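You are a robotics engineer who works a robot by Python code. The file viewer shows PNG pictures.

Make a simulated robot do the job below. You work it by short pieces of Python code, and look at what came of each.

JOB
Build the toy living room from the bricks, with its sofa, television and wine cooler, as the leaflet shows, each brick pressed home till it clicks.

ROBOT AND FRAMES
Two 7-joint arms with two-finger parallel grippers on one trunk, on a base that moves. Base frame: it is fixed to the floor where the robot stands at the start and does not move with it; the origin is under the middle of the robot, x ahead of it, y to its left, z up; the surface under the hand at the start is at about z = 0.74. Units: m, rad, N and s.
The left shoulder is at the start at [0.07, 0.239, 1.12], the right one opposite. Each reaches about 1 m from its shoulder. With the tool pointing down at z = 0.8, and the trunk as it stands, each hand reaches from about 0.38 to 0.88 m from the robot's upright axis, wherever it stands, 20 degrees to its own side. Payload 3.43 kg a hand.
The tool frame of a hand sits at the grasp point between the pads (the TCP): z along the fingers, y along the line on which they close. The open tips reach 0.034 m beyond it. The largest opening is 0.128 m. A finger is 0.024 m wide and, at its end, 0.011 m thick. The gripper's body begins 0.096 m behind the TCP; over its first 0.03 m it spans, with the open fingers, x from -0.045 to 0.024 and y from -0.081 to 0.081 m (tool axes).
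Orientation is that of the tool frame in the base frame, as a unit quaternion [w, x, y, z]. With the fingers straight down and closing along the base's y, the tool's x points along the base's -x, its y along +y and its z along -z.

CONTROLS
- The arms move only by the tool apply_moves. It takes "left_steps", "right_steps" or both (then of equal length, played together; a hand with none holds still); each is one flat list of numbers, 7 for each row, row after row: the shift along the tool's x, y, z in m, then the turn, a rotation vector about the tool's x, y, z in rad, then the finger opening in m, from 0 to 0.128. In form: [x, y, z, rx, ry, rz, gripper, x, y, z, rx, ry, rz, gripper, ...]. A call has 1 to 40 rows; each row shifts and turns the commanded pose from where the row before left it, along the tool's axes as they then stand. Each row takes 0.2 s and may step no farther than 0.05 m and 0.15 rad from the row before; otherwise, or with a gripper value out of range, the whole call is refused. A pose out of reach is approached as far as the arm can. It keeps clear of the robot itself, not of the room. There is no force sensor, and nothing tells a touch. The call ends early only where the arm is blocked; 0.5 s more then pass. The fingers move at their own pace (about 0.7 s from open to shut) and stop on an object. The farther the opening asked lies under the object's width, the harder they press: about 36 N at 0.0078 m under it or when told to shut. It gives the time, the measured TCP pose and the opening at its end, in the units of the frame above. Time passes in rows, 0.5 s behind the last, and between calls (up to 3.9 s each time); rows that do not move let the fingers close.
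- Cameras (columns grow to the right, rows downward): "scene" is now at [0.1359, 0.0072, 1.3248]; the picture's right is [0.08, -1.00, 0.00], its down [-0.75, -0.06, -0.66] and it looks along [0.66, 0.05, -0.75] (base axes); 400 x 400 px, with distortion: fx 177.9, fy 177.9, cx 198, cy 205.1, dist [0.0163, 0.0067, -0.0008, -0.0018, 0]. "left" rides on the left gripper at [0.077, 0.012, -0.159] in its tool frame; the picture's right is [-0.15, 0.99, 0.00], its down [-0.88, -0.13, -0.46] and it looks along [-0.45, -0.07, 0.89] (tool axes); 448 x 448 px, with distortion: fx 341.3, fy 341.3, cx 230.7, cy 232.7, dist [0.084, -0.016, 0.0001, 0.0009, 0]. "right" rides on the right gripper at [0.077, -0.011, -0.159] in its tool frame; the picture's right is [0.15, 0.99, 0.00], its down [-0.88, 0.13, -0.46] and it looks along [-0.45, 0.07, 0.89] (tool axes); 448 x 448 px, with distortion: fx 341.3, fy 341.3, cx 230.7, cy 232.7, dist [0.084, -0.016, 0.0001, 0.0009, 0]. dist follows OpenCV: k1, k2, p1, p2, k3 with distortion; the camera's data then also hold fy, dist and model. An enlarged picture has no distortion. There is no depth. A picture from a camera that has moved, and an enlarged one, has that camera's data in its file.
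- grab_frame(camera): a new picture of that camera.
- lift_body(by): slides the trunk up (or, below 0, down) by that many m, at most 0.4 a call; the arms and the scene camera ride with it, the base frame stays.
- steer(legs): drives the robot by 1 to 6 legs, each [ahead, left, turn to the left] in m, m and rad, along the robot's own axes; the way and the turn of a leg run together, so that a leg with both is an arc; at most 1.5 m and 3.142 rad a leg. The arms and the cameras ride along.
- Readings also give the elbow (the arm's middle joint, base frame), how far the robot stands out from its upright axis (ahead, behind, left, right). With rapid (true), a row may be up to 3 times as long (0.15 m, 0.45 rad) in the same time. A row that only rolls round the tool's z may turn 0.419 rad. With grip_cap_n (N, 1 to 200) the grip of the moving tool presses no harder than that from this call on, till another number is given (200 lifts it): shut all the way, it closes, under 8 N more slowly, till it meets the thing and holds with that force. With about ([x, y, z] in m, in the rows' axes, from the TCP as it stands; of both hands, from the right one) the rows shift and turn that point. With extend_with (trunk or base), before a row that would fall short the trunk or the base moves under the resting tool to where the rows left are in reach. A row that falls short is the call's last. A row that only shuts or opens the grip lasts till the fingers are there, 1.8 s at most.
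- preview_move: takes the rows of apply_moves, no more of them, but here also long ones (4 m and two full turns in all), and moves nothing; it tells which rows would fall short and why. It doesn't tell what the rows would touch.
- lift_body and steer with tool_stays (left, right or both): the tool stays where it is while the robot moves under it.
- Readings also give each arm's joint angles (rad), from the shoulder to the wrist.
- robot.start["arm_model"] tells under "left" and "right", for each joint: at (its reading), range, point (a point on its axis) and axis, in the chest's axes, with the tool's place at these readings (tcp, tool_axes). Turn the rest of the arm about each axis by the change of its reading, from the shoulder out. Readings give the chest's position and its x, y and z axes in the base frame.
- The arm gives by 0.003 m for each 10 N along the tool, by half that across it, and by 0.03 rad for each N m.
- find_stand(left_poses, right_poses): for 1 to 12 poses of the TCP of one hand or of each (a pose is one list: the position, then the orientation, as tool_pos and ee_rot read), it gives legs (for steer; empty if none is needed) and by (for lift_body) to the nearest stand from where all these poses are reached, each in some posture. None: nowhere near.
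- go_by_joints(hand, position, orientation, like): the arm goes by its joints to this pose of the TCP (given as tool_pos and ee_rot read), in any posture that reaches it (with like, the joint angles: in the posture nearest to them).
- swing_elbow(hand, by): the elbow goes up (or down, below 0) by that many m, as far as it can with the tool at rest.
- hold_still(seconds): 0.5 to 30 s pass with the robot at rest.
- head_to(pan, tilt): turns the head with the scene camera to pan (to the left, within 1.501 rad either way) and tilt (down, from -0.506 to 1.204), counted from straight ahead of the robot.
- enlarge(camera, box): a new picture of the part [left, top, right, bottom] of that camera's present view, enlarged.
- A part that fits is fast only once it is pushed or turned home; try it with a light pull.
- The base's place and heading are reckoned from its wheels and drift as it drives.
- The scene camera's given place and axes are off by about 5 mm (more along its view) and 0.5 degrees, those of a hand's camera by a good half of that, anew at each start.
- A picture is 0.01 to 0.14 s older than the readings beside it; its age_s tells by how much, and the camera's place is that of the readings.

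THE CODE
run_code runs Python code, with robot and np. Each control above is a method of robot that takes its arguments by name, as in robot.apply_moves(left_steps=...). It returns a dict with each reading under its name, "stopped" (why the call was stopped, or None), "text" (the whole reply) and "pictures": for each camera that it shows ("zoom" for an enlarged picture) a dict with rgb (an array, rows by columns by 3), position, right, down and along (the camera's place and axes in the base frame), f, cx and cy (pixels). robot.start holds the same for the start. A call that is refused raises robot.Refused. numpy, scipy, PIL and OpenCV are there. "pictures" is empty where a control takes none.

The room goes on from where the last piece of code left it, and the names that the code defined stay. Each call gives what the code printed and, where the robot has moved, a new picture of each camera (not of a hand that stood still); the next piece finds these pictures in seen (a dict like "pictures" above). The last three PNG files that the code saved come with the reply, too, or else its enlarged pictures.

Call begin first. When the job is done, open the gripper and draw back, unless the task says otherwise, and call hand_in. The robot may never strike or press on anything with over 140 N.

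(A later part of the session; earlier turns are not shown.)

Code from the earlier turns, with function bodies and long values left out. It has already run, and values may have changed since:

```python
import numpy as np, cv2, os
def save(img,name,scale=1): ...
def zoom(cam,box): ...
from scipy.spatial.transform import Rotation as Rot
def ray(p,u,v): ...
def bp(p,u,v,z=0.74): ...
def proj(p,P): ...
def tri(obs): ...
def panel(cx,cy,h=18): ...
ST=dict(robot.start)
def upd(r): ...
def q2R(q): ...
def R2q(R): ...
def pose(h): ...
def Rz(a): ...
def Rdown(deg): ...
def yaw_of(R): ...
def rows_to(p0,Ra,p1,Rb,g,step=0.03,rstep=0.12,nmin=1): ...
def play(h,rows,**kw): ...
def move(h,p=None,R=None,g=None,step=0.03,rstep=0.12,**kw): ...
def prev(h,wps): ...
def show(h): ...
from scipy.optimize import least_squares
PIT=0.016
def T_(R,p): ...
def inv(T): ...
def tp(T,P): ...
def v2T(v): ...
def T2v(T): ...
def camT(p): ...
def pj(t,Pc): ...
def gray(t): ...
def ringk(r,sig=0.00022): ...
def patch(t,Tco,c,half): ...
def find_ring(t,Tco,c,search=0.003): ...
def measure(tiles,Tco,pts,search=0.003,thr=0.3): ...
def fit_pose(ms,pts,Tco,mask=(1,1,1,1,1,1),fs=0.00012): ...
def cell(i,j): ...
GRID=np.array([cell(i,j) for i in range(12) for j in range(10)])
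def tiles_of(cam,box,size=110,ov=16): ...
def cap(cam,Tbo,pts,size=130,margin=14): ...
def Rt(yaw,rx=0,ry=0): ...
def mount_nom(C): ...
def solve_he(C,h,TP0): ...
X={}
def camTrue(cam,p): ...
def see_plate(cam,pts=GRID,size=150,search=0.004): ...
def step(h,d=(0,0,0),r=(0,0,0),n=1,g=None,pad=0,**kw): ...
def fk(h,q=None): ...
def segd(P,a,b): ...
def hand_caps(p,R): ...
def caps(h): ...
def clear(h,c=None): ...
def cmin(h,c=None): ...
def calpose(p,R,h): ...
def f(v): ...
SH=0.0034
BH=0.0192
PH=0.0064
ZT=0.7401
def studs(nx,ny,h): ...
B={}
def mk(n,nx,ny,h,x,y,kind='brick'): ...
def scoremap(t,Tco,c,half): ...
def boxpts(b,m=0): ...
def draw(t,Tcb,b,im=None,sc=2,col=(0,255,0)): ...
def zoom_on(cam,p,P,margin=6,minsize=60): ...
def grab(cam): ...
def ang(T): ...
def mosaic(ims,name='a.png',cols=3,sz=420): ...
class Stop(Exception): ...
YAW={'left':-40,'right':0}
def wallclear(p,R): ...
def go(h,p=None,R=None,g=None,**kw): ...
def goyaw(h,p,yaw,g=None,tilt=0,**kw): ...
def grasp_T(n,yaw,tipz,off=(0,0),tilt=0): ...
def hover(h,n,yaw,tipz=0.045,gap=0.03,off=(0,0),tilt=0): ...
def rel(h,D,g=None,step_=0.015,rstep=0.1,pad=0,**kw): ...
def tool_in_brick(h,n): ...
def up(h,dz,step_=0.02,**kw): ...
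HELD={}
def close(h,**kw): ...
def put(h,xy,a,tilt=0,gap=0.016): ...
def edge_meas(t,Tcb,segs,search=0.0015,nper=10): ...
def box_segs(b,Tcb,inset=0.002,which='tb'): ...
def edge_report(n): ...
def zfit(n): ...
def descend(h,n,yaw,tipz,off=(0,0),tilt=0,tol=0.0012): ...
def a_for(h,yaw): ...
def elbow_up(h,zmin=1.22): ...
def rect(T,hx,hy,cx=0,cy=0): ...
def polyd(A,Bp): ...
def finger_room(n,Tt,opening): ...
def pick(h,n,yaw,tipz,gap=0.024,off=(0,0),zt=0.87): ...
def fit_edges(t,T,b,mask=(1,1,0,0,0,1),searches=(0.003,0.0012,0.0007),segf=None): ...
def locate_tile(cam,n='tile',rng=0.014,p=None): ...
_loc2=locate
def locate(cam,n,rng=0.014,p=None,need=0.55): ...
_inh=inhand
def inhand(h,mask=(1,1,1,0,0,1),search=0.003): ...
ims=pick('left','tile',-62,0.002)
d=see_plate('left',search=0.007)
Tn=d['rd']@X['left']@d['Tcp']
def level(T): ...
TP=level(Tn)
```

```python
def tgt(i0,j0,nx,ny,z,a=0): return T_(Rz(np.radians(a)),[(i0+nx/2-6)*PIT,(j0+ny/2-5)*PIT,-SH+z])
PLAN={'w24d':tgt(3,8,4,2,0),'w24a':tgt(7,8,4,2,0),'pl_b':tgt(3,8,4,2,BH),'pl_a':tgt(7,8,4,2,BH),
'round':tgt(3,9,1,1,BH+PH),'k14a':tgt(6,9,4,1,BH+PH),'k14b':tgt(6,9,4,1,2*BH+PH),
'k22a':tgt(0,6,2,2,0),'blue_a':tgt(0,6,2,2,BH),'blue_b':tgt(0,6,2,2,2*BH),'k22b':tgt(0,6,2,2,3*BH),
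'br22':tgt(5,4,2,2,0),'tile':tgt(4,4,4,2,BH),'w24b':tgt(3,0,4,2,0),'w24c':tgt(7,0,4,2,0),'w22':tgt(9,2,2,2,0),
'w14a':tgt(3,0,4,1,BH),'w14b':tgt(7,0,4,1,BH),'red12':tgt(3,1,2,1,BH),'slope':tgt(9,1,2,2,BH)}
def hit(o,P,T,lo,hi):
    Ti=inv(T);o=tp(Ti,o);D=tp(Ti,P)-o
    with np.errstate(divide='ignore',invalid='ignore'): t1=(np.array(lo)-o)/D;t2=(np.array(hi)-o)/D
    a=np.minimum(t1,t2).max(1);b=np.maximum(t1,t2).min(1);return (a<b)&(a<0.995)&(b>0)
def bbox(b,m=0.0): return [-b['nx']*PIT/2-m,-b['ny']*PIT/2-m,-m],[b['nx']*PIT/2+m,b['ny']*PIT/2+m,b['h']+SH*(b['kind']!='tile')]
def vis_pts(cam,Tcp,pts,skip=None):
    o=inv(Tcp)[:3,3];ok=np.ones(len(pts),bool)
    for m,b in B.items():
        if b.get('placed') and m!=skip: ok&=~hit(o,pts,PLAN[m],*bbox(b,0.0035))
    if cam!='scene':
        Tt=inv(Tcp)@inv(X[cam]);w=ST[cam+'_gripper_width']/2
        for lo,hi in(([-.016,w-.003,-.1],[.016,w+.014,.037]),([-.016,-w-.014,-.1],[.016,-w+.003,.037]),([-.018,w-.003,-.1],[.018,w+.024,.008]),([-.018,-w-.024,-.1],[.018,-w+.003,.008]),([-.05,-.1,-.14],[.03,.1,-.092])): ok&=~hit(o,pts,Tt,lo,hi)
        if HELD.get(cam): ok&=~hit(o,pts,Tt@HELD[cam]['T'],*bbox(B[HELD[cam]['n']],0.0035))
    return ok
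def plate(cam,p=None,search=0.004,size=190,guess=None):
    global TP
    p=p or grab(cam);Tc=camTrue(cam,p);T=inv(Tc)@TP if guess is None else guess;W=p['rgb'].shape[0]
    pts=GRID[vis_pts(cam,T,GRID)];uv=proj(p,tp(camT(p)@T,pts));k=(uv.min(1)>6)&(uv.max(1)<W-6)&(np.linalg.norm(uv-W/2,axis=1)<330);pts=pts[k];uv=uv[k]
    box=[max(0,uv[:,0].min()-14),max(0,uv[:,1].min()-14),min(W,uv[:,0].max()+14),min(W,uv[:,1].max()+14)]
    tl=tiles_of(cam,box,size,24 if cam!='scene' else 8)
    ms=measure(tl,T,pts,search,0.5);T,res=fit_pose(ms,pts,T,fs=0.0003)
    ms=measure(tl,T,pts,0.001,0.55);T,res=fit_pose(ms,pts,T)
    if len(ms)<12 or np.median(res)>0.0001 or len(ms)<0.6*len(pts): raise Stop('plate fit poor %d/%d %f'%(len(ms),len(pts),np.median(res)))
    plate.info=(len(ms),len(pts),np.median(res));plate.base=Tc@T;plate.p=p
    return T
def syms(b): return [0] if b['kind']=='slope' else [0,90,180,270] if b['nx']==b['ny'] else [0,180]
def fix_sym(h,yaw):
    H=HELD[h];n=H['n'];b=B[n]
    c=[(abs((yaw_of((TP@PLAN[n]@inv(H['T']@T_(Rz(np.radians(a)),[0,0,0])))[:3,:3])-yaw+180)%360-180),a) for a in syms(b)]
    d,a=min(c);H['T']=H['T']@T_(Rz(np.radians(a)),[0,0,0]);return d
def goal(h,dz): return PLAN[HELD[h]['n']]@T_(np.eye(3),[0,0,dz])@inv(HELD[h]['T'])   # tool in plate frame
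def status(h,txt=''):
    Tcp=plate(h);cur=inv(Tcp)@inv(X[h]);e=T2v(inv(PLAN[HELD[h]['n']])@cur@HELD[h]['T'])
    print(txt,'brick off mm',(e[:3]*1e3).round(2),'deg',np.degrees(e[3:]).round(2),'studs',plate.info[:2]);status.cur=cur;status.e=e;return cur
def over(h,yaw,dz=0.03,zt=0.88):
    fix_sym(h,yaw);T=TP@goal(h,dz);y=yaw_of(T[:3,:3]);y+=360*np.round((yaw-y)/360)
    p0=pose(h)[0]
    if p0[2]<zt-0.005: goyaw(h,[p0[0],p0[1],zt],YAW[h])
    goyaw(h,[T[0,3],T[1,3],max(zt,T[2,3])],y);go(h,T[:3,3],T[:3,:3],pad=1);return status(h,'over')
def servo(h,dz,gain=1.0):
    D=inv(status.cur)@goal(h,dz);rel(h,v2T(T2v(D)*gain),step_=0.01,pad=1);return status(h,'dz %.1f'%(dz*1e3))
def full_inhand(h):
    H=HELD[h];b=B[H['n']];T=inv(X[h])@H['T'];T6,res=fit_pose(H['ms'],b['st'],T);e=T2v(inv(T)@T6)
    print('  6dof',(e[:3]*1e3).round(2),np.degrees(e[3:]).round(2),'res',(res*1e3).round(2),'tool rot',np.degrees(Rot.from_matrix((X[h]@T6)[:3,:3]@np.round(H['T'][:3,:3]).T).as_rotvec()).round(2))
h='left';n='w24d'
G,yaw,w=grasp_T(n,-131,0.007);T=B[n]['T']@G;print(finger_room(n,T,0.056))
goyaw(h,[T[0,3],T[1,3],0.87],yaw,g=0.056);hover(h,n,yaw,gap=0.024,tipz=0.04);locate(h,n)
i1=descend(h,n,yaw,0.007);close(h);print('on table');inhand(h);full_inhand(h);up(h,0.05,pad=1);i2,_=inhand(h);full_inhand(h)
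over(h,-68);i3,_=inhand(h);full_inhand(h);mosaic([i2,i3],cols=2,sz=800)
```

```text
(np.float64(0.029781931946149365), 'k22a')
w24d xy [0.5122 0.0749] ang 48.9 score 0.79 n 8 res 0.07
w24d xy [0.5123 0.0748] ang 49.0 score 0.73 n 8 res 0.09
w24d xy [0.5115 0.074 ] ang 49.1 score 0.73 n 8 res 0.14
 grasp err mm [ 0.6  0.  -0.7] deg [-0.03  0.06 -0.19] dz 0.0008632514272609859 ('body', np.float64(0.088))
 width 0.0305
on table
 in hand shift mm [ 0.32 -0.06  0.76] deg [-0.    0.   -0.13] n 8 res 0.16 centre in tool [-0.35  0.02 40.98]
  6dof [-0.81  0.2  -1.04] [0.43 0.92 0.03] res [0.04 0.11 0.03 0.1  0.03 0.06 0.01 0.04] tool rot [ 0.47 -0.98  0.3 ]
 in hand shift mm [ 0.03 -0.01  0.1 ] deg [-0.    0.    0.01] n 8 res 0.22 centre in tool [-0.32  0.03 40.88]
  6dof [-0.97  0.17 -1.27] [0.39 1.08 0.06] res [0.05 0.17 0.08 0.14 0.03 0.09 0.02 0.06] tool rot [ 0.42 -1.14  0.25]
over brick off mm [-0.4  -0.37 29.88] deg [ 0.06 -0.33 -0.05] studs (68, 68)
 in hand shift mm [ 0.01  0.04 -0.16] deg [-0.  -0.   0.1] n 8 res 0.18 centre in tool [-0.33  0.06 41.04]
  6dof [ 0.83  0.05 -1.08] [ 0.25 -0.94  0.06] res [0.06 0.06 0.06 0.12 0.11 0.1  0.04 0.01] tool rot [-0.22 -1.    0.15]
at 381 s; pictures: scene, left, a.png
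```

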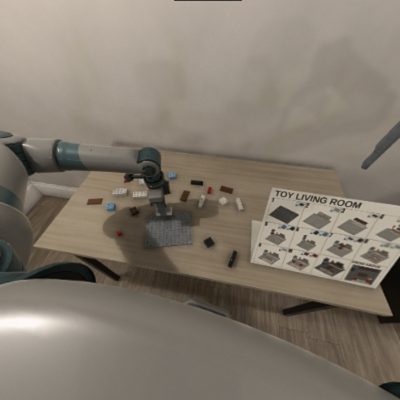

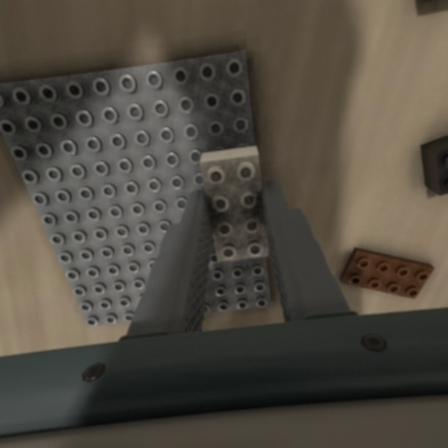

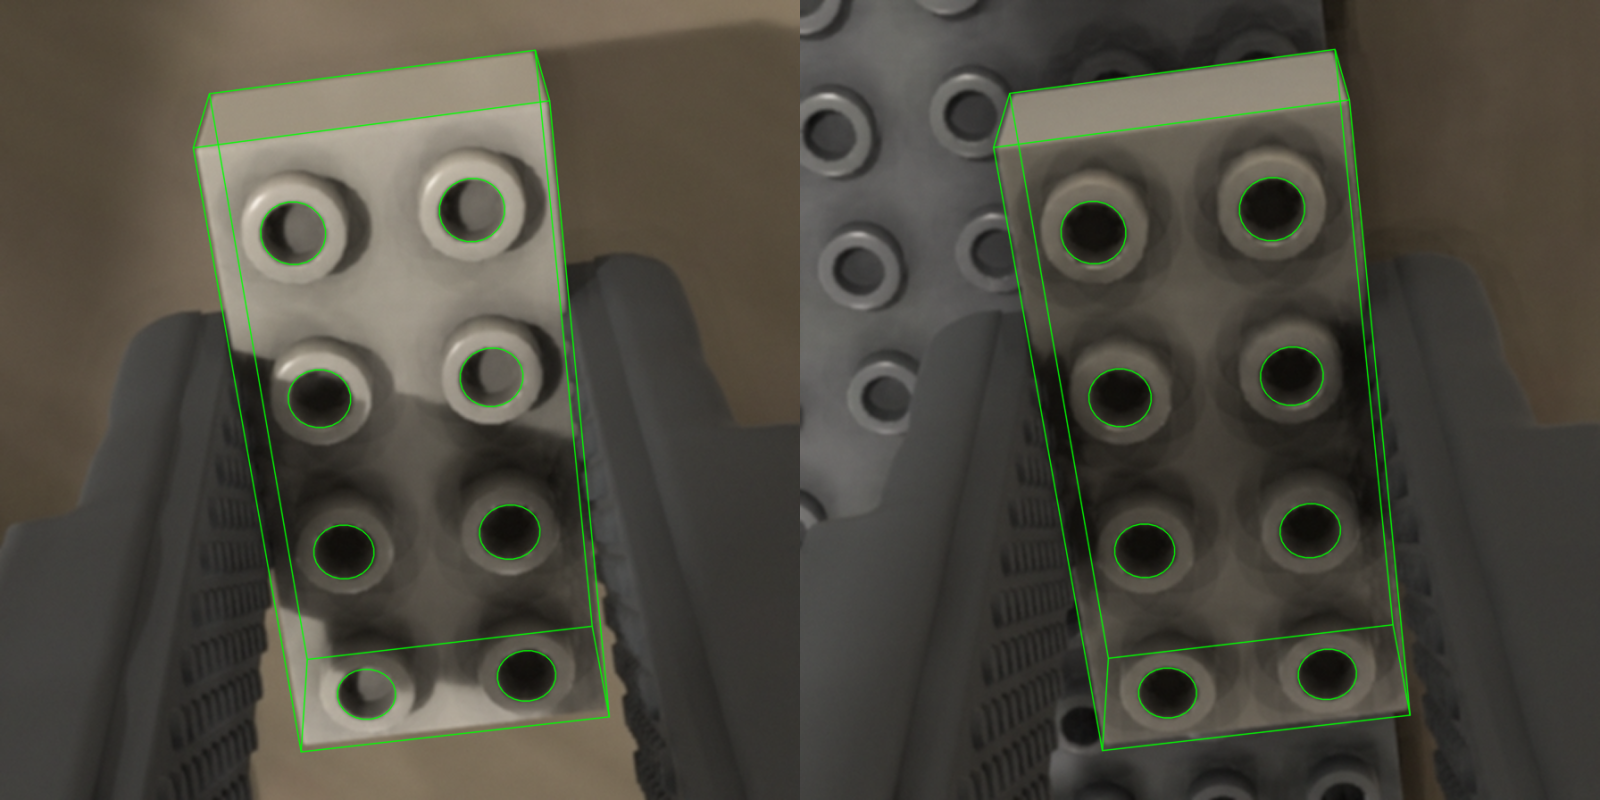

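```python
H=HELD[h];b=B[n];T=inv(X[h])@H['T'];p=grab(h)
ims=[]
for s in b['st']:
    t=zoom_on(h,p,tp(camT(p)@T,s+np.array([[.008,.008,0],[-.008,-.008,0]])),0,60)
    g,m=patch(t,T,s,0.0065);g=np.clip((g-g.min())/(np.percentile(g,99.5)-g.min())*255,0,255).astype(np.uint8)
    im=cv2.cvtColor(cv2.resize(g,None,fx=3,fy=3,interpolation=cv2.INTER_CUBIC),cv2.COLOR_GRAY2RGB)
    for r in(29,47):
        for a_ in np.linspace(0,6.28,24): cv2.circle(im,(int(round(3*m+1+3*r*np.cos(a_))),int(round(3*m+1+3*r*np.sin(a_)))),1,(255,0,0),-1)
    ims.append(im)
save(np.vstack([np.hstack(ims[0::2]),np.hstack(ims[1::2])]),'a.png');print(inv(T)[:3,3])
save(zoom('scene',[140,190,200,250])['rgb'],'b.png',2)
```

```text
[-0.0793  0.0075  0.1988]
at 381 s; pictures: a.png, b.png
```

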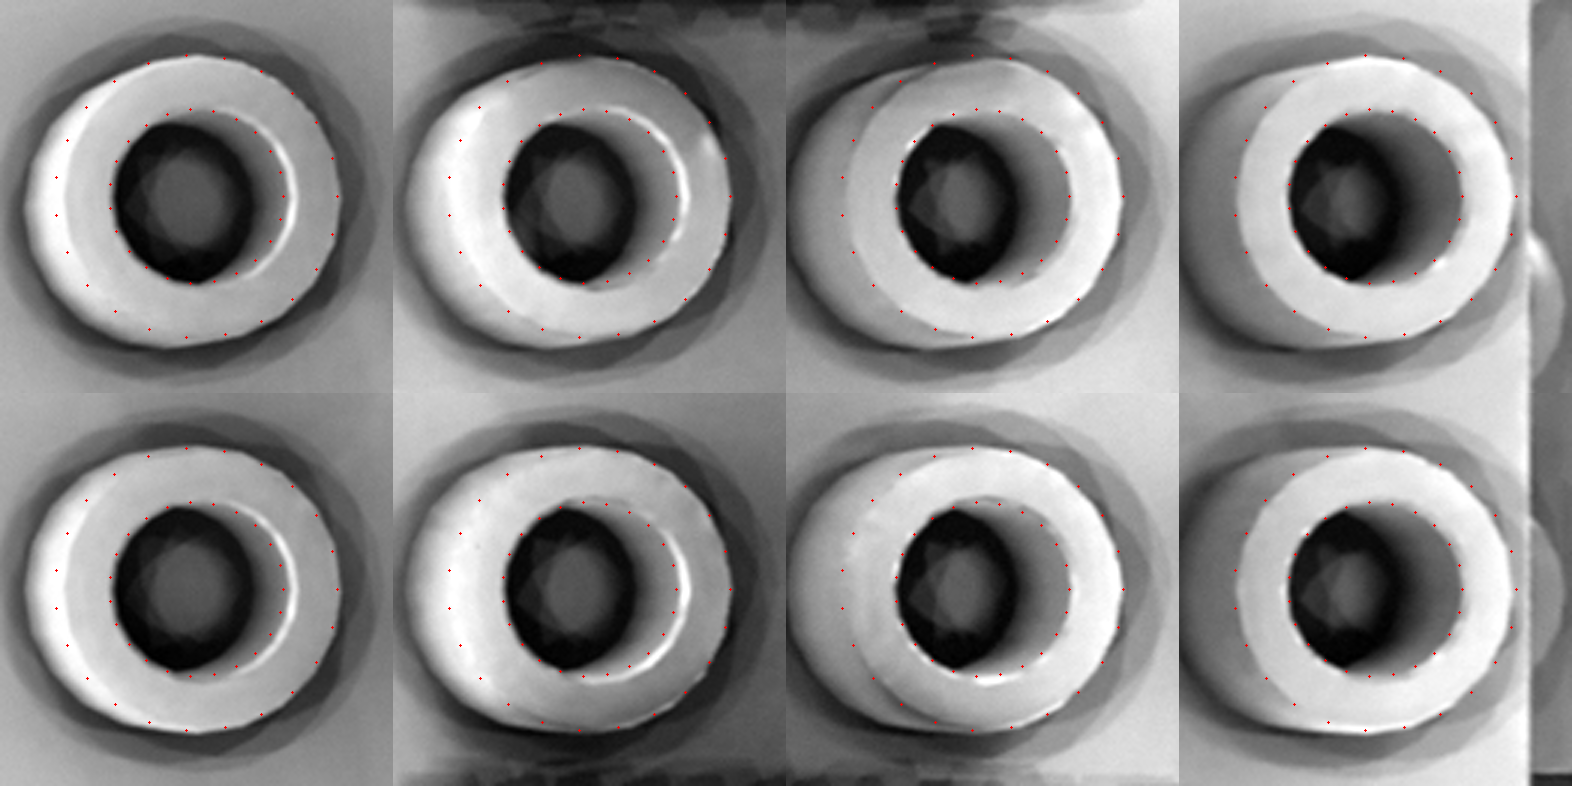

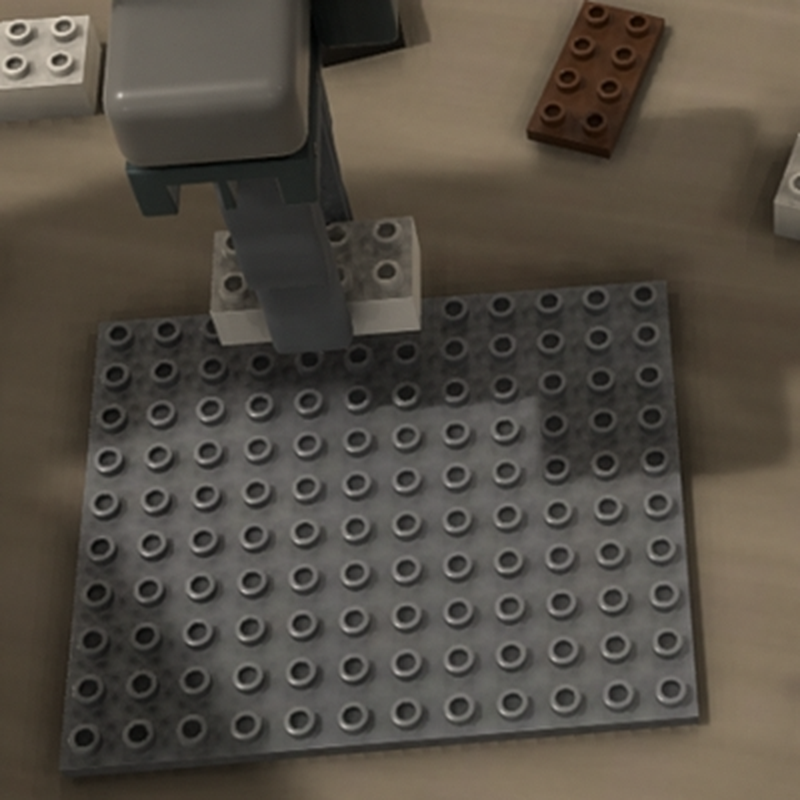

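```python
servo(h,0.012);servo(h,0.007);servo(h,0.0045);
save(zoom('scene',[150,200,190,240])['rgb'],'b.png',2)
```

```text
dz 12.0 brick off mm [ 0.55  0.54 12.52] deg [0.04 0.23 0.04] studs (63, 63)
dz 7.0 brick off mm [-0.29 -0.11  5.61] deg [0.05 0.26 0.03] studs (60, 60)
dz 4.5 brick off mm [-0.44  0.07  4.68] deg [0.03 0.05 0.03] studs (60, 60)
at 383 s; pictures: scene, left, b.png
```

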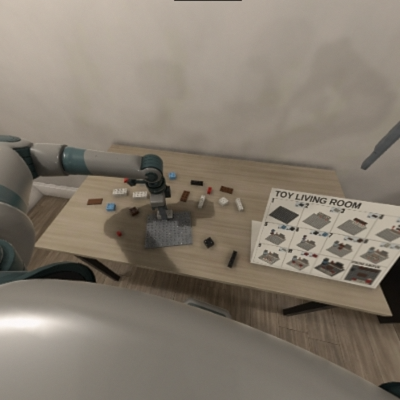

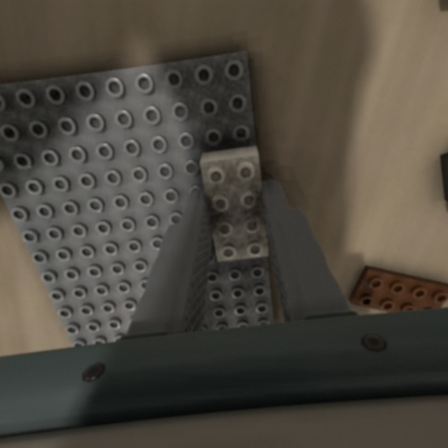

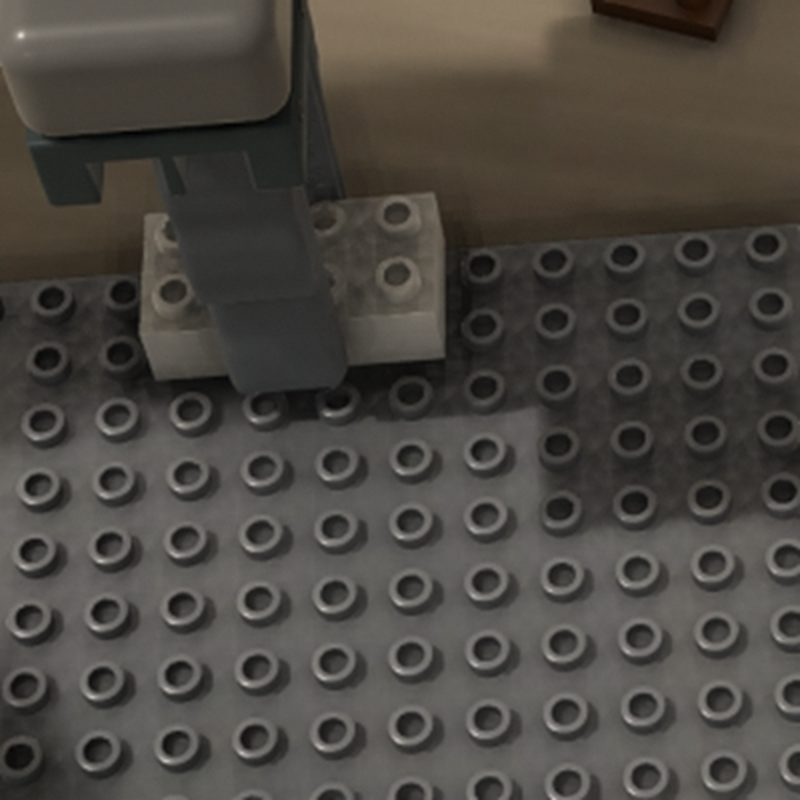

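```python
def push(h,d,txt=''):
    rel(h,T_(np.eye(3),status.cur[:3,:3].T@np.array([0,0,-d])),step_=0.003,pad=1)
    inhand(h);status(h,txt);print('   plate',(T2v(inv(TP)@plate.base)*1e3).round(1),'z read',pose(h)[0][2])
servo(h,0.0025)
push(h,0.0025,'cmd 0');push(h,0.003,'cmd -3');
```

```text
dz 2.5 brick off mm [-0.25  0.04  4.18] deg [-0.08 -0.2  -0.03] studs (59, 59)
 in hand shift mm [-0.05 -0.02  0.08] deg [0.   0.   0.01] n 8 res 0.17 centre in tool [-0.28  0.04 40.96]
cmd 0 brick off mm [-0.29  0.01  4.06] deg [ 0.03 -0.14 -0.02] studs (58, 59)
   plate [ 0.2  0.7 -0.8 -1.  -0.4  1.4] z read 0.791
 in hand shift mm [ 0.04 -0.   -0.06] deg [-0. -0.  0.] n 8 res 0.17 centre in tool [-0.32  0.04 41.02]
cmd -3 brick off mm [-0.24  0.02  3.69] deg [ 0.04 -0.12 -0.01] studs (59, 59)
   plate [ 0.6  0.6 -0.  -0.9  1.5  2.6] z read 0.7907
at 385 s; pictures: scene, 903_zoom.png, 904_zoom.png, 905_zoom.png
```

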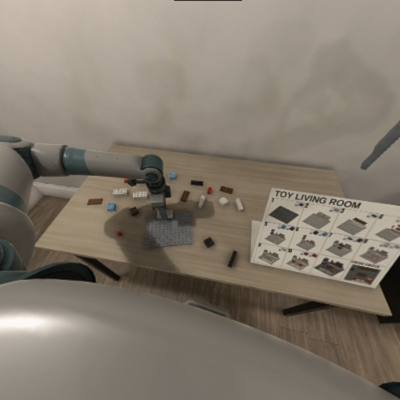

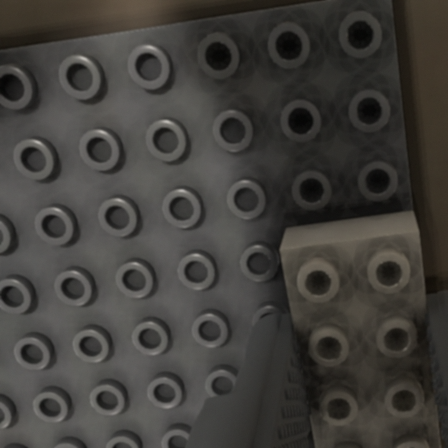

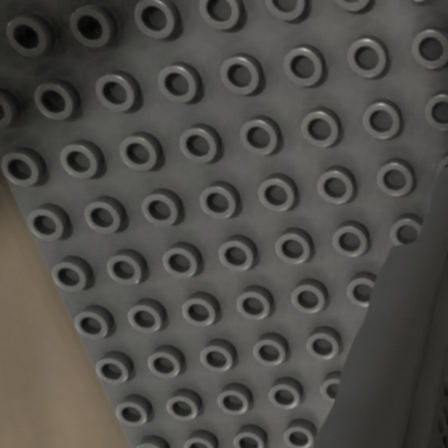

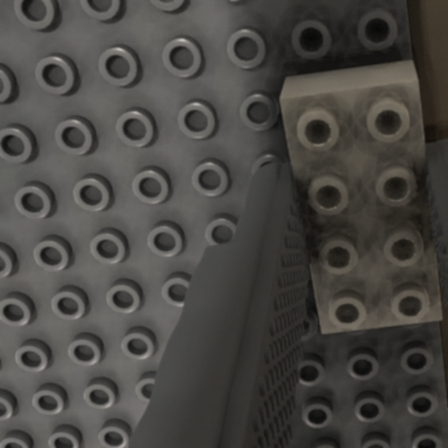

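```python
push(h,0.003,'cmd -6');print(ST['left_joint angles'],ST['chest position'])
if status.e[2]>0.0015: push(h,0.003,'cmd -9');print(ST['left_joint angles'],ST['chest position'])
save(zoom('scene',[150,200,190,240])['rgb'],'b.png',2)
```

```text
in hand shift mm [ 0.   -0.   -0.01] deg [-0. -0. -0.] n 8 res 0.15 centre in tool [-0.32  0.04 41.03]
cmd -6 brick off mm [-0.21  0.02  0.99] deg [ 0.02 -0.06 -0.04] studs (58, 58)
   plate [ 1.1  0.9 -1.2 -1.6 -0.9  2.5] z read 0.7889
[1.171, 0.944, -1.637, 2.046, 1.175, -1.337, -0.019] [0.0054, 0.0024, 1.2249]
at 385 s; pictures: scene, b.png
```

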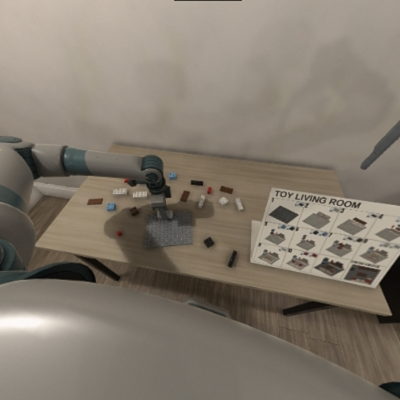

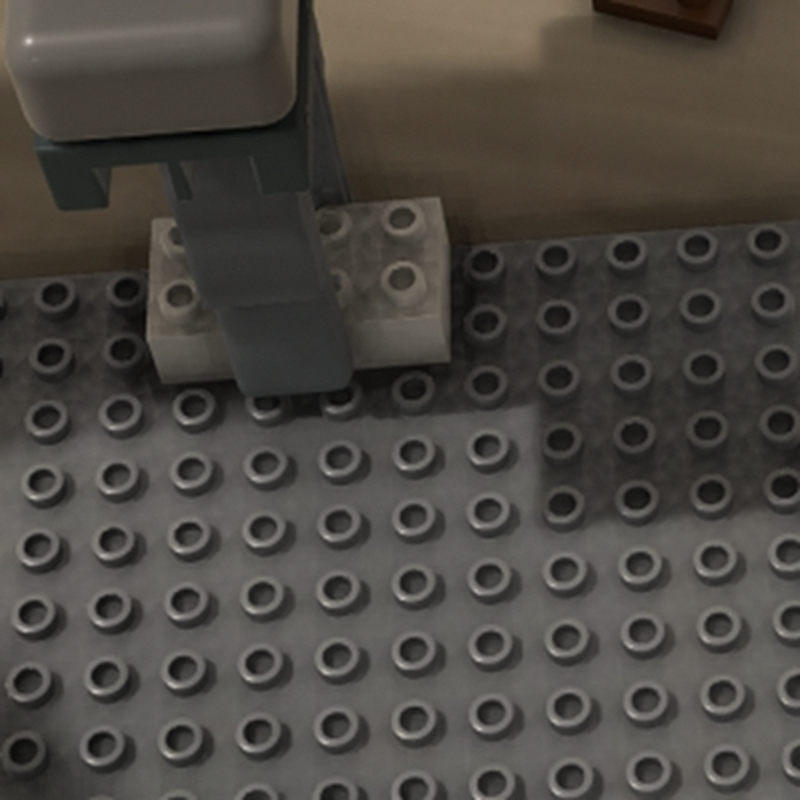

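```python
push(h,0.003,'cmd -9');push(h,0.003,'cmd -12');print(ST['left_joint angles'],ST['chest position'])
save(zoom('scene',[150,200,190,240])['rgb'],'b.png',2)
```

```text
in hand shift mm [ 0.01  0.   -0.02] deg [ 0.   -0.    0.01] n 8 res 0.15 centre in tool [-0.33  0.04 41.05]
cmd -9 brick off mm [-0.2   0.02  0.65] deg [-0.01 -0.06 -0.03] studs (58, 58)
   plate [ 1.1  1.  -0.9 -0.8 -1.   2.4] z read 0.7888
 in hand shift mm [-0.04 -0.    0.06] deg [-0.    0.    0.01] n 8 res 0.14 centre in tool [-0.29  0.03 40.99]
cmd -12 brick off mm [-0.26  0.04  0.82] deg [ 0.03 -0.03 -0.02] studs (58, 58)
   plate [ 1.1  0.9 -1.  -1.7 -1.3  2.3] z read 0.7888
[1.169, 0.944, -1.635, 2.04, 1.176, -1.337, -0.023] [0.0052, 0.0016, 1.2245]
at 386 s; pictures: scene, b.png
```

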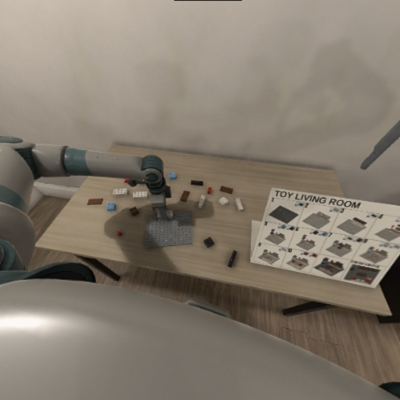

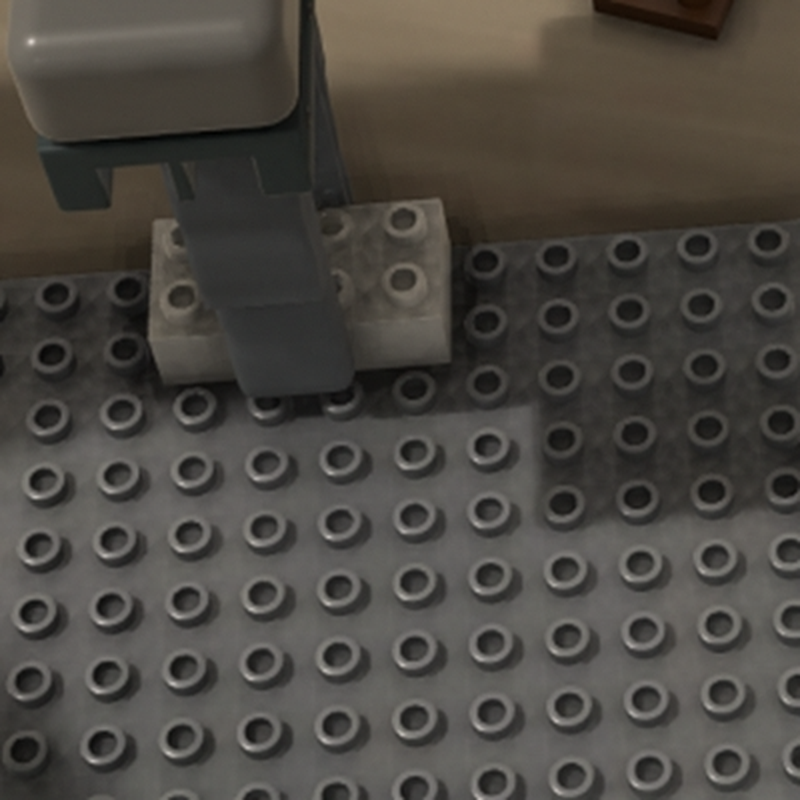

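```python
push(h,-0.0125,'cmd 0.5');push(h,-0.003,'cmd +3.5')
save(zoom('scene',[140,190,200,250])['rgb'],'b.png',2)
```

```text
in hand shift mm [ 0.04  0.01 -0.06] deg [ 0. -0.  0.] n 8 res 0.15 centre in tool [-0.33  0.04 41.05]
cmd 0.5 brick off mm [-0.24  0.03  0.7 ] deg [ 0.01 -0.06 -0.02] studs (58, 58)
   plate [ 1.1  1.3  0.4 -0.2 -0.8  1.4] z read 0.7884
 in hand shift mm [ 0.    0.   -0.01] deg [ 0.   -0.    0.01] n 8 res 0.16 centre in tool [-0.34  0.04 41.06]
cmd +3.5 brick off mm [-0.22  0.04  0.74] deg [ 0.02 -0.07 -0.01] studs (58, 58)
   plate [ 1.4  0.5  1.9  0.7 -2.4  2.2] z read 0.79
at 388 s; pictures: scene, b.png
```

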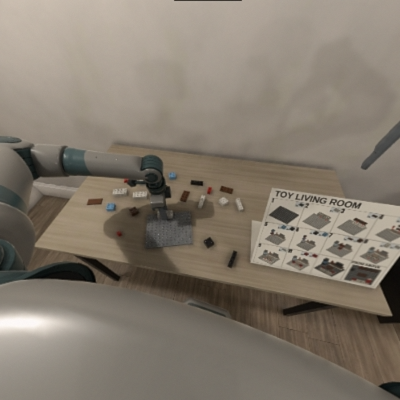

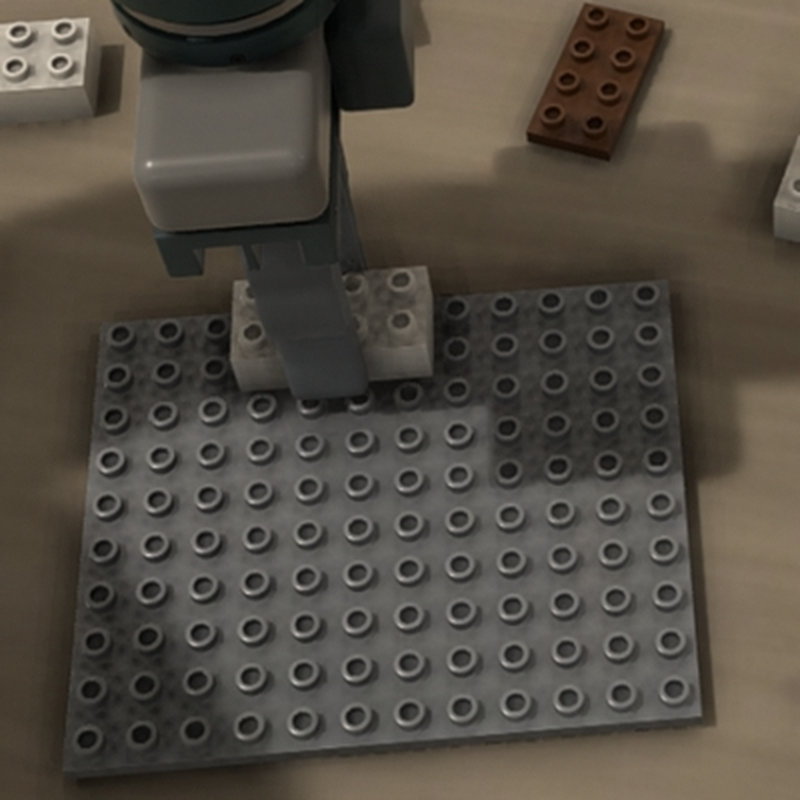

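```python
def release(h,gap=0.012,dz=0.04):
    global TP
    H=HELD[h];n=H['n'];step(h,g=H['w']+gap,pad=1);B[n]['placed']=True;HELD[h]=None
    up(h,0.015,step_=0.008);up(h,dz-0.015,pad=1)
def check(cam,names,p=None):
    global TP
    p=p or grab(cam);Tcp=plate(cam,p)
    if cam=='left': TP=level(plate.base);TP[2,3]=0.7499
    ims=[]
    for n in names:
        b=B[n];T=Tcp@PLAN[n];t=zoom_on(cam,p,tp(camT(p)@T,boxpts(b)),8,30 if cam=='scene' else 60)
        if len(b['st']):
            st=b['st'][vis_pts(cam,Tcp,tp(PLAN[n],b['st']),n)]
            ms=measure([t],T,st,0.0025,0.5) if len(st) else []
            if ms:
                Tz,res=fit_pose(ms,st,T,(0,0,1,0,0,0));s='%s: %d studs, height if on grid %+.2f mm (res %.2f)'%(n,len(ms),(inv(T)@Tz)[2,3]*1e3,res.max()*1e3)
                if len(ms)>=3:
                    T4,res=fit_pose(ms,st,T,(1,1,1,0,0,1));e=T2v(inv(T)@T4);s+=' free %s yaw %.2f'%((e[:3]*1e3).round(2),np.degrees(e[5]))
                print(s)
            else: print(n,'no studs seen')
        ims.append(draw(t,T,b))
    return ims
push(h,0.004,'cmd -0.5');release(h);ims=check(h,['w24d']);mosaic(ims,cols=1,sz=700);print(TP[:3,3],ang(TP))
```

```text
in hand shift mm [-0.03 -0.    0.08] deg [0.   0.   0.01] n 8 res 0.15 centre in tool [-0.31  0.04 40.98]
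cmd -0.5 brick off mm [-0.25  0.03  0.8 ] deg [ 0.03 -0.1  -0.02] studs (58, 58)
   plate [ 2.4  1.7  0.7 -1.  -0.9  4.1] z read 0.7891
w24d: 8 studs, height if on grid +0.13 mm (res 0.09) free [-0.12  0.06  0.46] yaw -0.03
[0.4386 0.2412 0.7499] -67.82382161730169
at 392 s; pictures: scene, left, a.png
```

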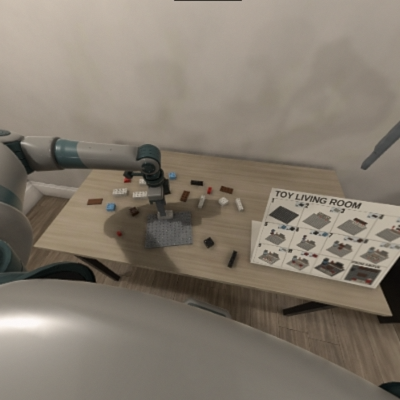

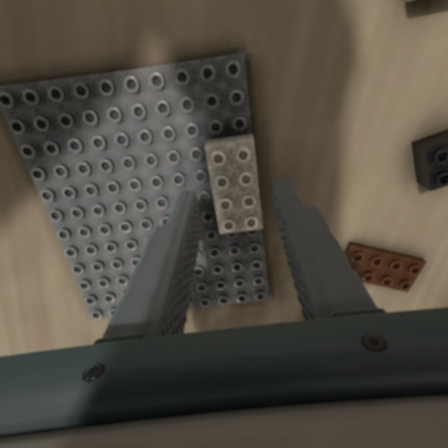

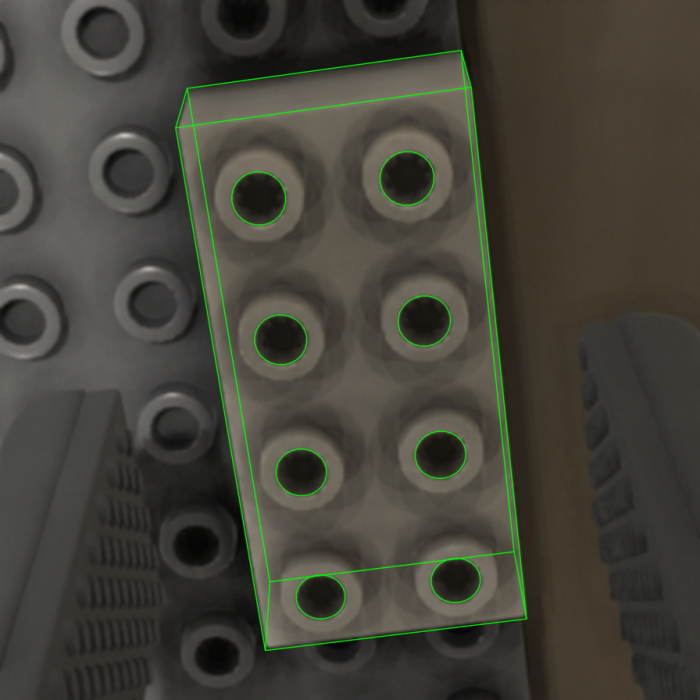

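```python
IHM=(1,1,0,0,0,1)
def ongrid(h):
    H=HELD[h];b=B[H['n']]
    if b['kind']=='tile': return np.nan
    T=inv(X[h])@inv(status.cur)@PLAN[H['n']];Tz,res=fit_pose(H['ms'],b['st'],T,(0,0,1,0,0,0),fs=0.0005);return (inv(T)@Tz)[2,3]
def servo(h,dz,off=(0,0)):
    e=T_(np.eye(3),[off[0],off[1],0]);D=inv(status.cur)@e@goal(h,dz);rel(h,D,step_=0.008,pad=1);return status(h,' dz %.1f'%(dz*1e3))
def align(h,away=(0,0),tol=0.0004,hi=None):
    away=np.array(away,float)
    if away.any():
        servo(h,hi or 0.026,away*0.002);servo(h,0.012,away*0.0016);servo(h,0.0085,away*0.0007)
    else: servo(h,0.012);servo(h,0.008)
    for k in range(6):
        servo(h,0.0048 if k%2==0 else 0.0068,away*0.0001);e=status.e
        if np.abs(e[:2]).max()<tol and abs(e[5])<0.006 and np.abs(e[3:5]).max()<0.012 and e[2]<0.0078: return
    if np.abs(e[:2]).max()>0.0007: raise Stop('not aligned')
CMD={'z':0}
def push(h,d):
    rel(h,T_(np.eye(3),status.cur[:3,:3].T@np.array([0,0,-d])),step_=0.003,pad=1);CMD['z']-=d
    sv=HELD[h]['T'].copy()
    import io,contextlib
    with contextlib.redirect_stdout(io.StringIO()): push.im,_=inhand(h,IHM)
    slip=np.linalg.norm(T2v(inv(sv)@HELD[h]['T'])[:3])
    status(h,' cmd %.1f'%(CMD['z']*1e3));g=ongrid(h);print('      on-grid height %.2f slip %.2f'%(g*1e3,slip*1e3),'plate',(T2v(inv(TP)@plate.base)*1e3).round(1));return g
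def press(h,seq=(-0.003,-0.007,-0.010),extra=(-0.013,)):
    CMD['z']=status.e[2]
    # last lateral correction rides with the first step down
    D=inv(status.cur)@goal(h,0.002);rel(h,D,step_=0.003,pad=1);CMD['z']=0.002;status(h,' touch')
    zc=status.e[2]
    if np.abs(status.e[:2]).max()>0.0009: raise Stop('off at touch')
    for z in seq: push(h,CMD['z']-z)
    for z in extra:
        if status.e[2]>0.0012: push(h,CMD['z']-z)
    ok=status.e[2]<0.0012
    rel(h,T_(np.eye(3),status.cur[:3,:3].T@np.array([0,0,-CMD['z']-0.001])),step_=0.004,pad=1);CMD['z']=-0.001
    if not ok: raise Stop('not seated')
def pick(h,n,yaw,tipz,gap=0.024,off=(0,0),zt=0.87):
    G,yaw,w=grasp_T(n,yaw,tipz,off);T=B[n]['T']@G;d,m=finger_room(n,T,w+gap)
    if d<0.004: raise Stop('finger room %s %f'%(m,d))
    p0=pose(h)[0]
    if p0[2]<zt-0.01: goyaw(h,[p0[0],p0[1],zt],YAW[h])
    goyaw(h,[T[0,3],T[1,3],zt],yaw,g=w+gap)
    hover(h,n,yaw,gap=gap,off=off,tipz=0.04);locate(h,n)
    i1=descend(h,n,yaw,tipz,off);close(h);up(h,0.05,pad=1);i2,_=inhand(h,IHM);return [i1,i2]
ims=pick(h,'w24a',-68,0.007);over(h,-68,dz=0.034);align(h,(1,0));press(h);release(h);ims+=check(h,['w24d','w24a']);mosaic(ims,cols=2)
```

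```text
w24a xy [0.5638 0.4402] ang -67.7 score 0.82 n 8 res 0.06
w24a xy [0.5616 0.4409] ang -67.8 score 0.75 n 8 res 0.09
w24a xy [0.5624 0.4405] ang -67.7 score 0.74 n 8 res 0.15
 grasp err mm [-0.4  0.9  0.5] deg [-0.22 -0.1   0.02] dz -0.0009123553328578837 ('body', np.float64(0.456))
 width 0.0301
 in hand shift mm [0.65 1.09 0.  ] deg [0.   0.   0.04] n 8 res 0.15 centre in tool [-0.17  0.04 40.52]
over brick off mm [ 1.72 -1.39 34.38] deg [ 0.02  0.21 -0.29] studs (62, 63)
 dz 26.0 brick off mm [ 1.2  -1.02 25.98] deg [-0.08 -0.3   0.2 ] studs (58, 60)
 dz 12.0 brick off mm [ 1.25 -0.66 12.36] deg [-0.1   0.29  0.22] studs (54, 57)
 dz 8.5 brick off mm [0.99 1.03 7.5 ] deg [-0.12 -0.25 -0.27] studs (57, 58)
 dz 4.8 brick off mm [ 0.07 -0.09  5.33] deg [0.35 0.24 0.17] studs (55, 58)
 touch brick off mm [0.12 0.08 3.21] deg [-0.    0.04  0.02] studs (56, 57)
 cmd -3.0 brick off mm [0.09 0.02 3.03] deg [-0.22  0.13 -0.01] studs (56, 57)
      on-grid height 3.40 slip 0.08 plate [ 0.8 -0.9 -0.4 -1.6  2.3 -0.1]
 cmd -7.0 brick off mm [0.09 0.05 0.3 ] deg [-0.19  0.15 -0.01] studs (53, 56)
      on-grid height 0.68 slip 0.02 plate [-0.2 -0.9 -0.1 -1.3  1.2 -1.7]
 cmd -10.0 brick off mm [ 0.1   0.02 -0.16] deg [-0.08  0.   -0.  ] studs (53, 55)
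      on-grid height 0.16 slip 0.02 plate [ 0.8  0.   0.1 -1.3 -0.3 -0.7]
w24d: 8 studs, height if on grid -0.03 mm (res 0.07) free [ 0.01  0.04 -0.01] yaw 0.00
w24a: 8 studs, height if on grid +0.04 mm (res 0.13) free [-0.07  0.11  0.24] yaw -0.02
at 414 s; pictures: scene, left, a.png
```

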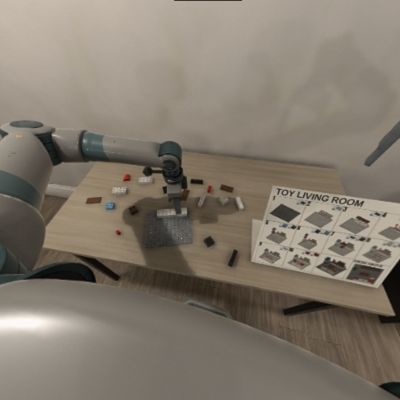

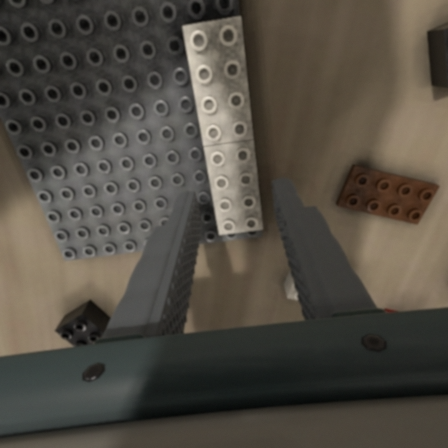

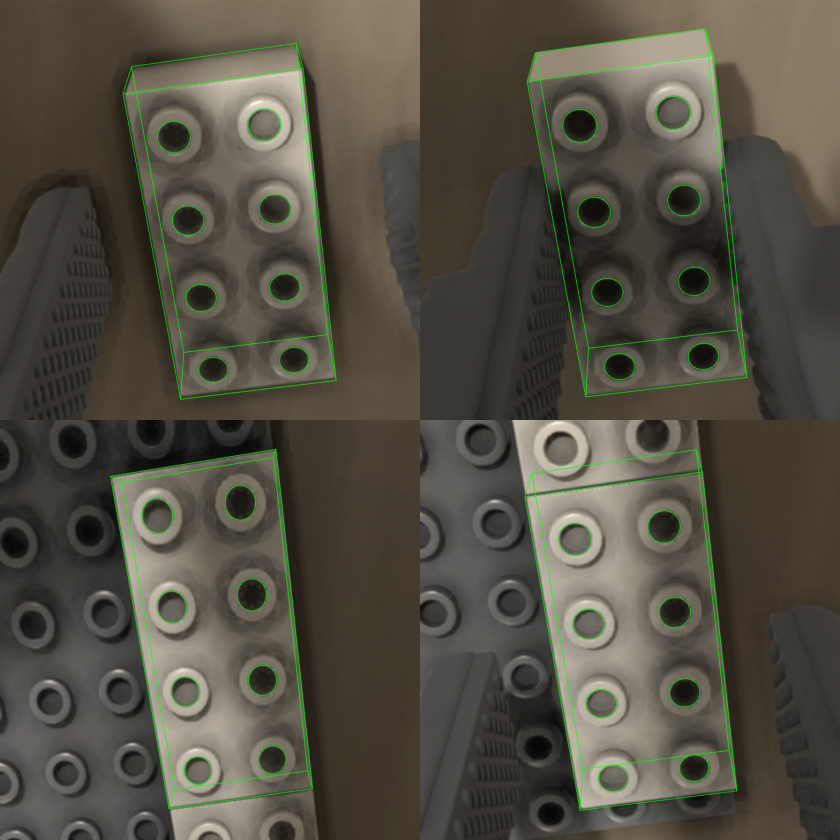

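```python
ims=pick(h,'pl_b',0,0.0015);over(h,-68,dz=0.025);align(h);press(h,(-0.003,-0.007,-0.010,-0.012),(-0.015,));ims.append(push.im);release(h);ims+=check(h,['pl_b']);mosaic(ims,cols=2)
```

```text
pl_b xy [0.6282 0.2346] ang 0.3 score 0.79 n 8 res 0.09
pl_b xy [0.6263 0.2348] ang 0.2 score 0.74 n 8 res 0.14
pl_b xy [0.628  0.2351] ang 0.3 score 0.74 n 8 res 0.08
 grasp err mm [ 0.   0.7 -1.2] deg [ 0.32 -0.21 -0.09] dz 0.00016157586507112298 ('body', np.float64(0.238))
 width 0.0308
 in hand shift mm [0.21 0.63 0.  ] deg [ 0.   -0.    0.05] n 8 res 0.16 centre in tool [-0.1   0.11 36.73]
over brick off mm [-1.72 -1.08 25.74] deg [ 0.23 -0.11  0.13] studs (63, 63)
 dz 12.0 brick off mm [ 1.03  0.15 11.42] deg [ 0.13 -0.09 -0.35] studs (63, 63)
 dz 8.0 brick off mm [0.52 0.01 8.4 ] deg [ 0.08 -0.03  0.19] studs (61, 61)
 dz 4.8 brick off mm [-0.39 -0.14  5.17] deg [ 0.06 -0.03  0.24] studs (60, 61)
 touch brick off mm [0.21 0.06 3.16] deg [-0.49  0.02 -0.02] studs (61, 61)
 cmd -3.0 brick off mm [0.14 0.01 2.73] deg [-0.34  0.09 -0.07] studs (61, 62)
      on-grid height 3.07 slip 0.07 plate [ 0.1  0.9 -1.3 -0.6  1.2 -2.2]
 cmd -7.0 brick off mm [ 0.13  0.01 -0.09] deg [-0.39  0.12 -0.04] studs (61, 61)
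      on-grid height 0.28 slip 0.03 plate [-0.4  1.1  0.3 -0.9 -0.3 -0.9]
 cmd -10.0 brick off mm [ 0.2  -0.04 -0.38] deg [-0.3   0.12 -0.03] studs (60, 60)
      on-grid height 0.15 slip 0.03 plate [ 0.1  0.4 -0.   0.9  1.  -1.4]
 cmd -12.0 brick off mm [ 0.18 -0.01 -0.5 ] deg [-0.21  0.29 -0.02] studs (60, 60)
      on-grid height 0.17 slip 0.04 plate [ 0.1  0.4 -0.1  0.4 -0.6 -1.5]
pl_b: 8 studs, height if on grid +0.04 mm (res 0.12) free [-0.13  0.08  0.41] yaw -0.07
at 437 s; pictures: scene, left, a.png
```

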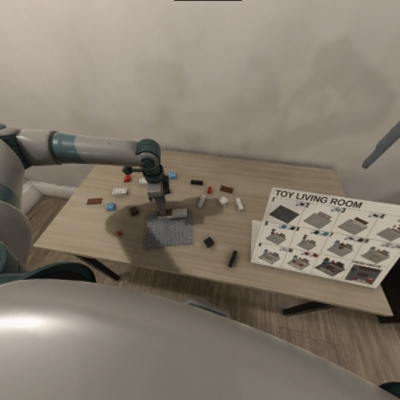

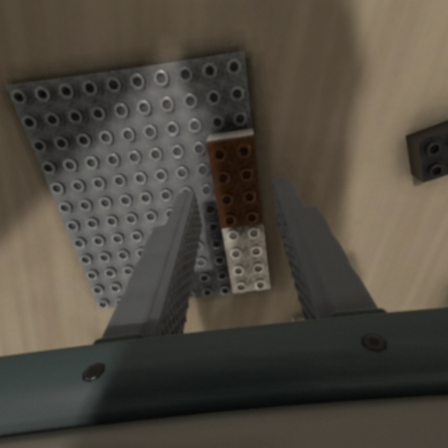

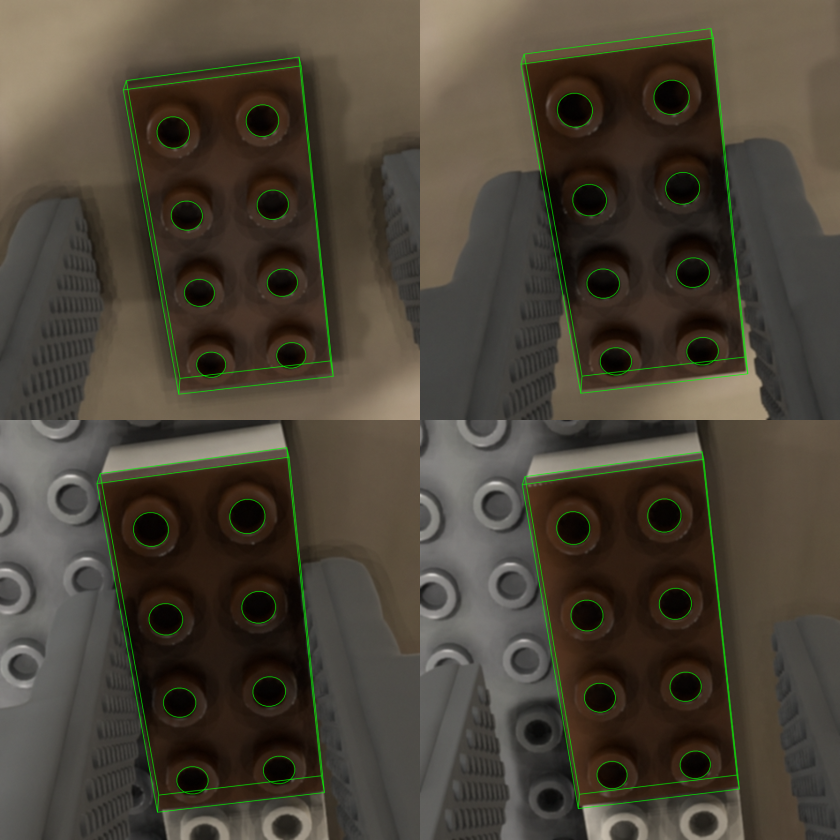

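```python
ims=pick(h,'pl_a',-94,0.0015);over(h,-68,dz=0.025);align(h,(1,0),hi=0.017);press(h,(-0.003,-0.007,-0.010,-0.012),(-0.015,));ims.append(push.im);release(h);ims+=check(h,['pl_a']);mosaic(ims,cols=2)
```

```text
pl_a xy [0.723  0.0477] ang 85.8 score 0.84 n 8 res 0.09
pl_a xy [0.7235 0.0498] ang 85.7 score 0.78 n 8 res 0.07
pl_a xy [0.7236 0.048 ] ang 85.7 score 0.78 n 8 res 0.18
 grasp err mm [ 0.4 -0.4  1. ] deg [ 0.23 -0.23 -0.06] dz 0.0012228908264453053 ('body', np.float64(0.153))
 width 0.0308
 in hand shift mm [-0.12  0.36  0.  ] deg [0.   0.   0.05] n 8 res 0.15 centre in tool [-0.39  0.14 34.47]
over brick off mm [ 0.2  -0.33 27.16] deg [ 0.19 -0.31 -0.3 ] studs (62, 64)
 dz 17.0 brick off mm [ 1.8   0.13 17.07] deg [0.17 0.2  0.17] studs (60, 63)
 dz 12.0 brick off mm [ 1.19 -0.48 11.32] deg [-0.39 -0.19  0.2 ] studs (58, 61)
 dz 8.5 brick off mm [0.76 0.36 8.3 ] deg [ 0.05 -0.18 -0.31] studs (57, 61)
 dz 4.8 brick off mm [ 0.86 -0.03  5.06] deg [0.07 0.35 0.17] studs (59, 60)
 dz 6.8 brick off mm [ 0.28 -0.47  5.2 ] deg [ 0.    0.05 -0.2 ] studs (57, 60)
 dz 4.8 brick off mm [-0.04  0.06  5.81] deg [-0.05 -0.09  0.05] studs (59, 61)
 touch brick off mm [0.01 0.16 3.9 ] deg [ 0.01 -0.04  0.02] studs (57, 60)
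 cmd -3.0 brick off mm [-0.12  0.11  3.43] deg [ 0.07 -0.1  -0.02] studs (56, 59)
      on-grid height 3.15 slip 0.15 plate [ 0.4 -0.5 -1.  -1.8 -1.1  1.4]
 cmd -7.0 brick off mm [-0.12  0.12  3.04] deg [ 0.08 -0.07 -0.02] studs (57, 60)
      on-grid height 2.78 slip 0.01 plate [ 0.3 -1.1 -0.9 -2.3  1.9  1.8]
 cmd -10.0 brick off mm [-0.11  0.14  0.31] deg [-0.05 -0.04 -0.03] studs (55, 59)
      on-grid height 0.05 slip 0.00 plate [-0.6  0.5 -0.  -1.3  2.3  0.6]
 cmd -12.0 brick off mm [-0.11  0.16  0.31] deg [-0.05 -0.02 -0.03] studs (56, 60)
      on-grid height 0.05 slip 0.00 plate [-0.5  0.6 -0.  -1.4  2.   0.5]
pl_a: 8 studs, height if on grid -0.06 mm (res 0.17) free [-0.04  0.15  0.09] yaw 0.00
at 462 s; pictures: scene, left, a.png
```

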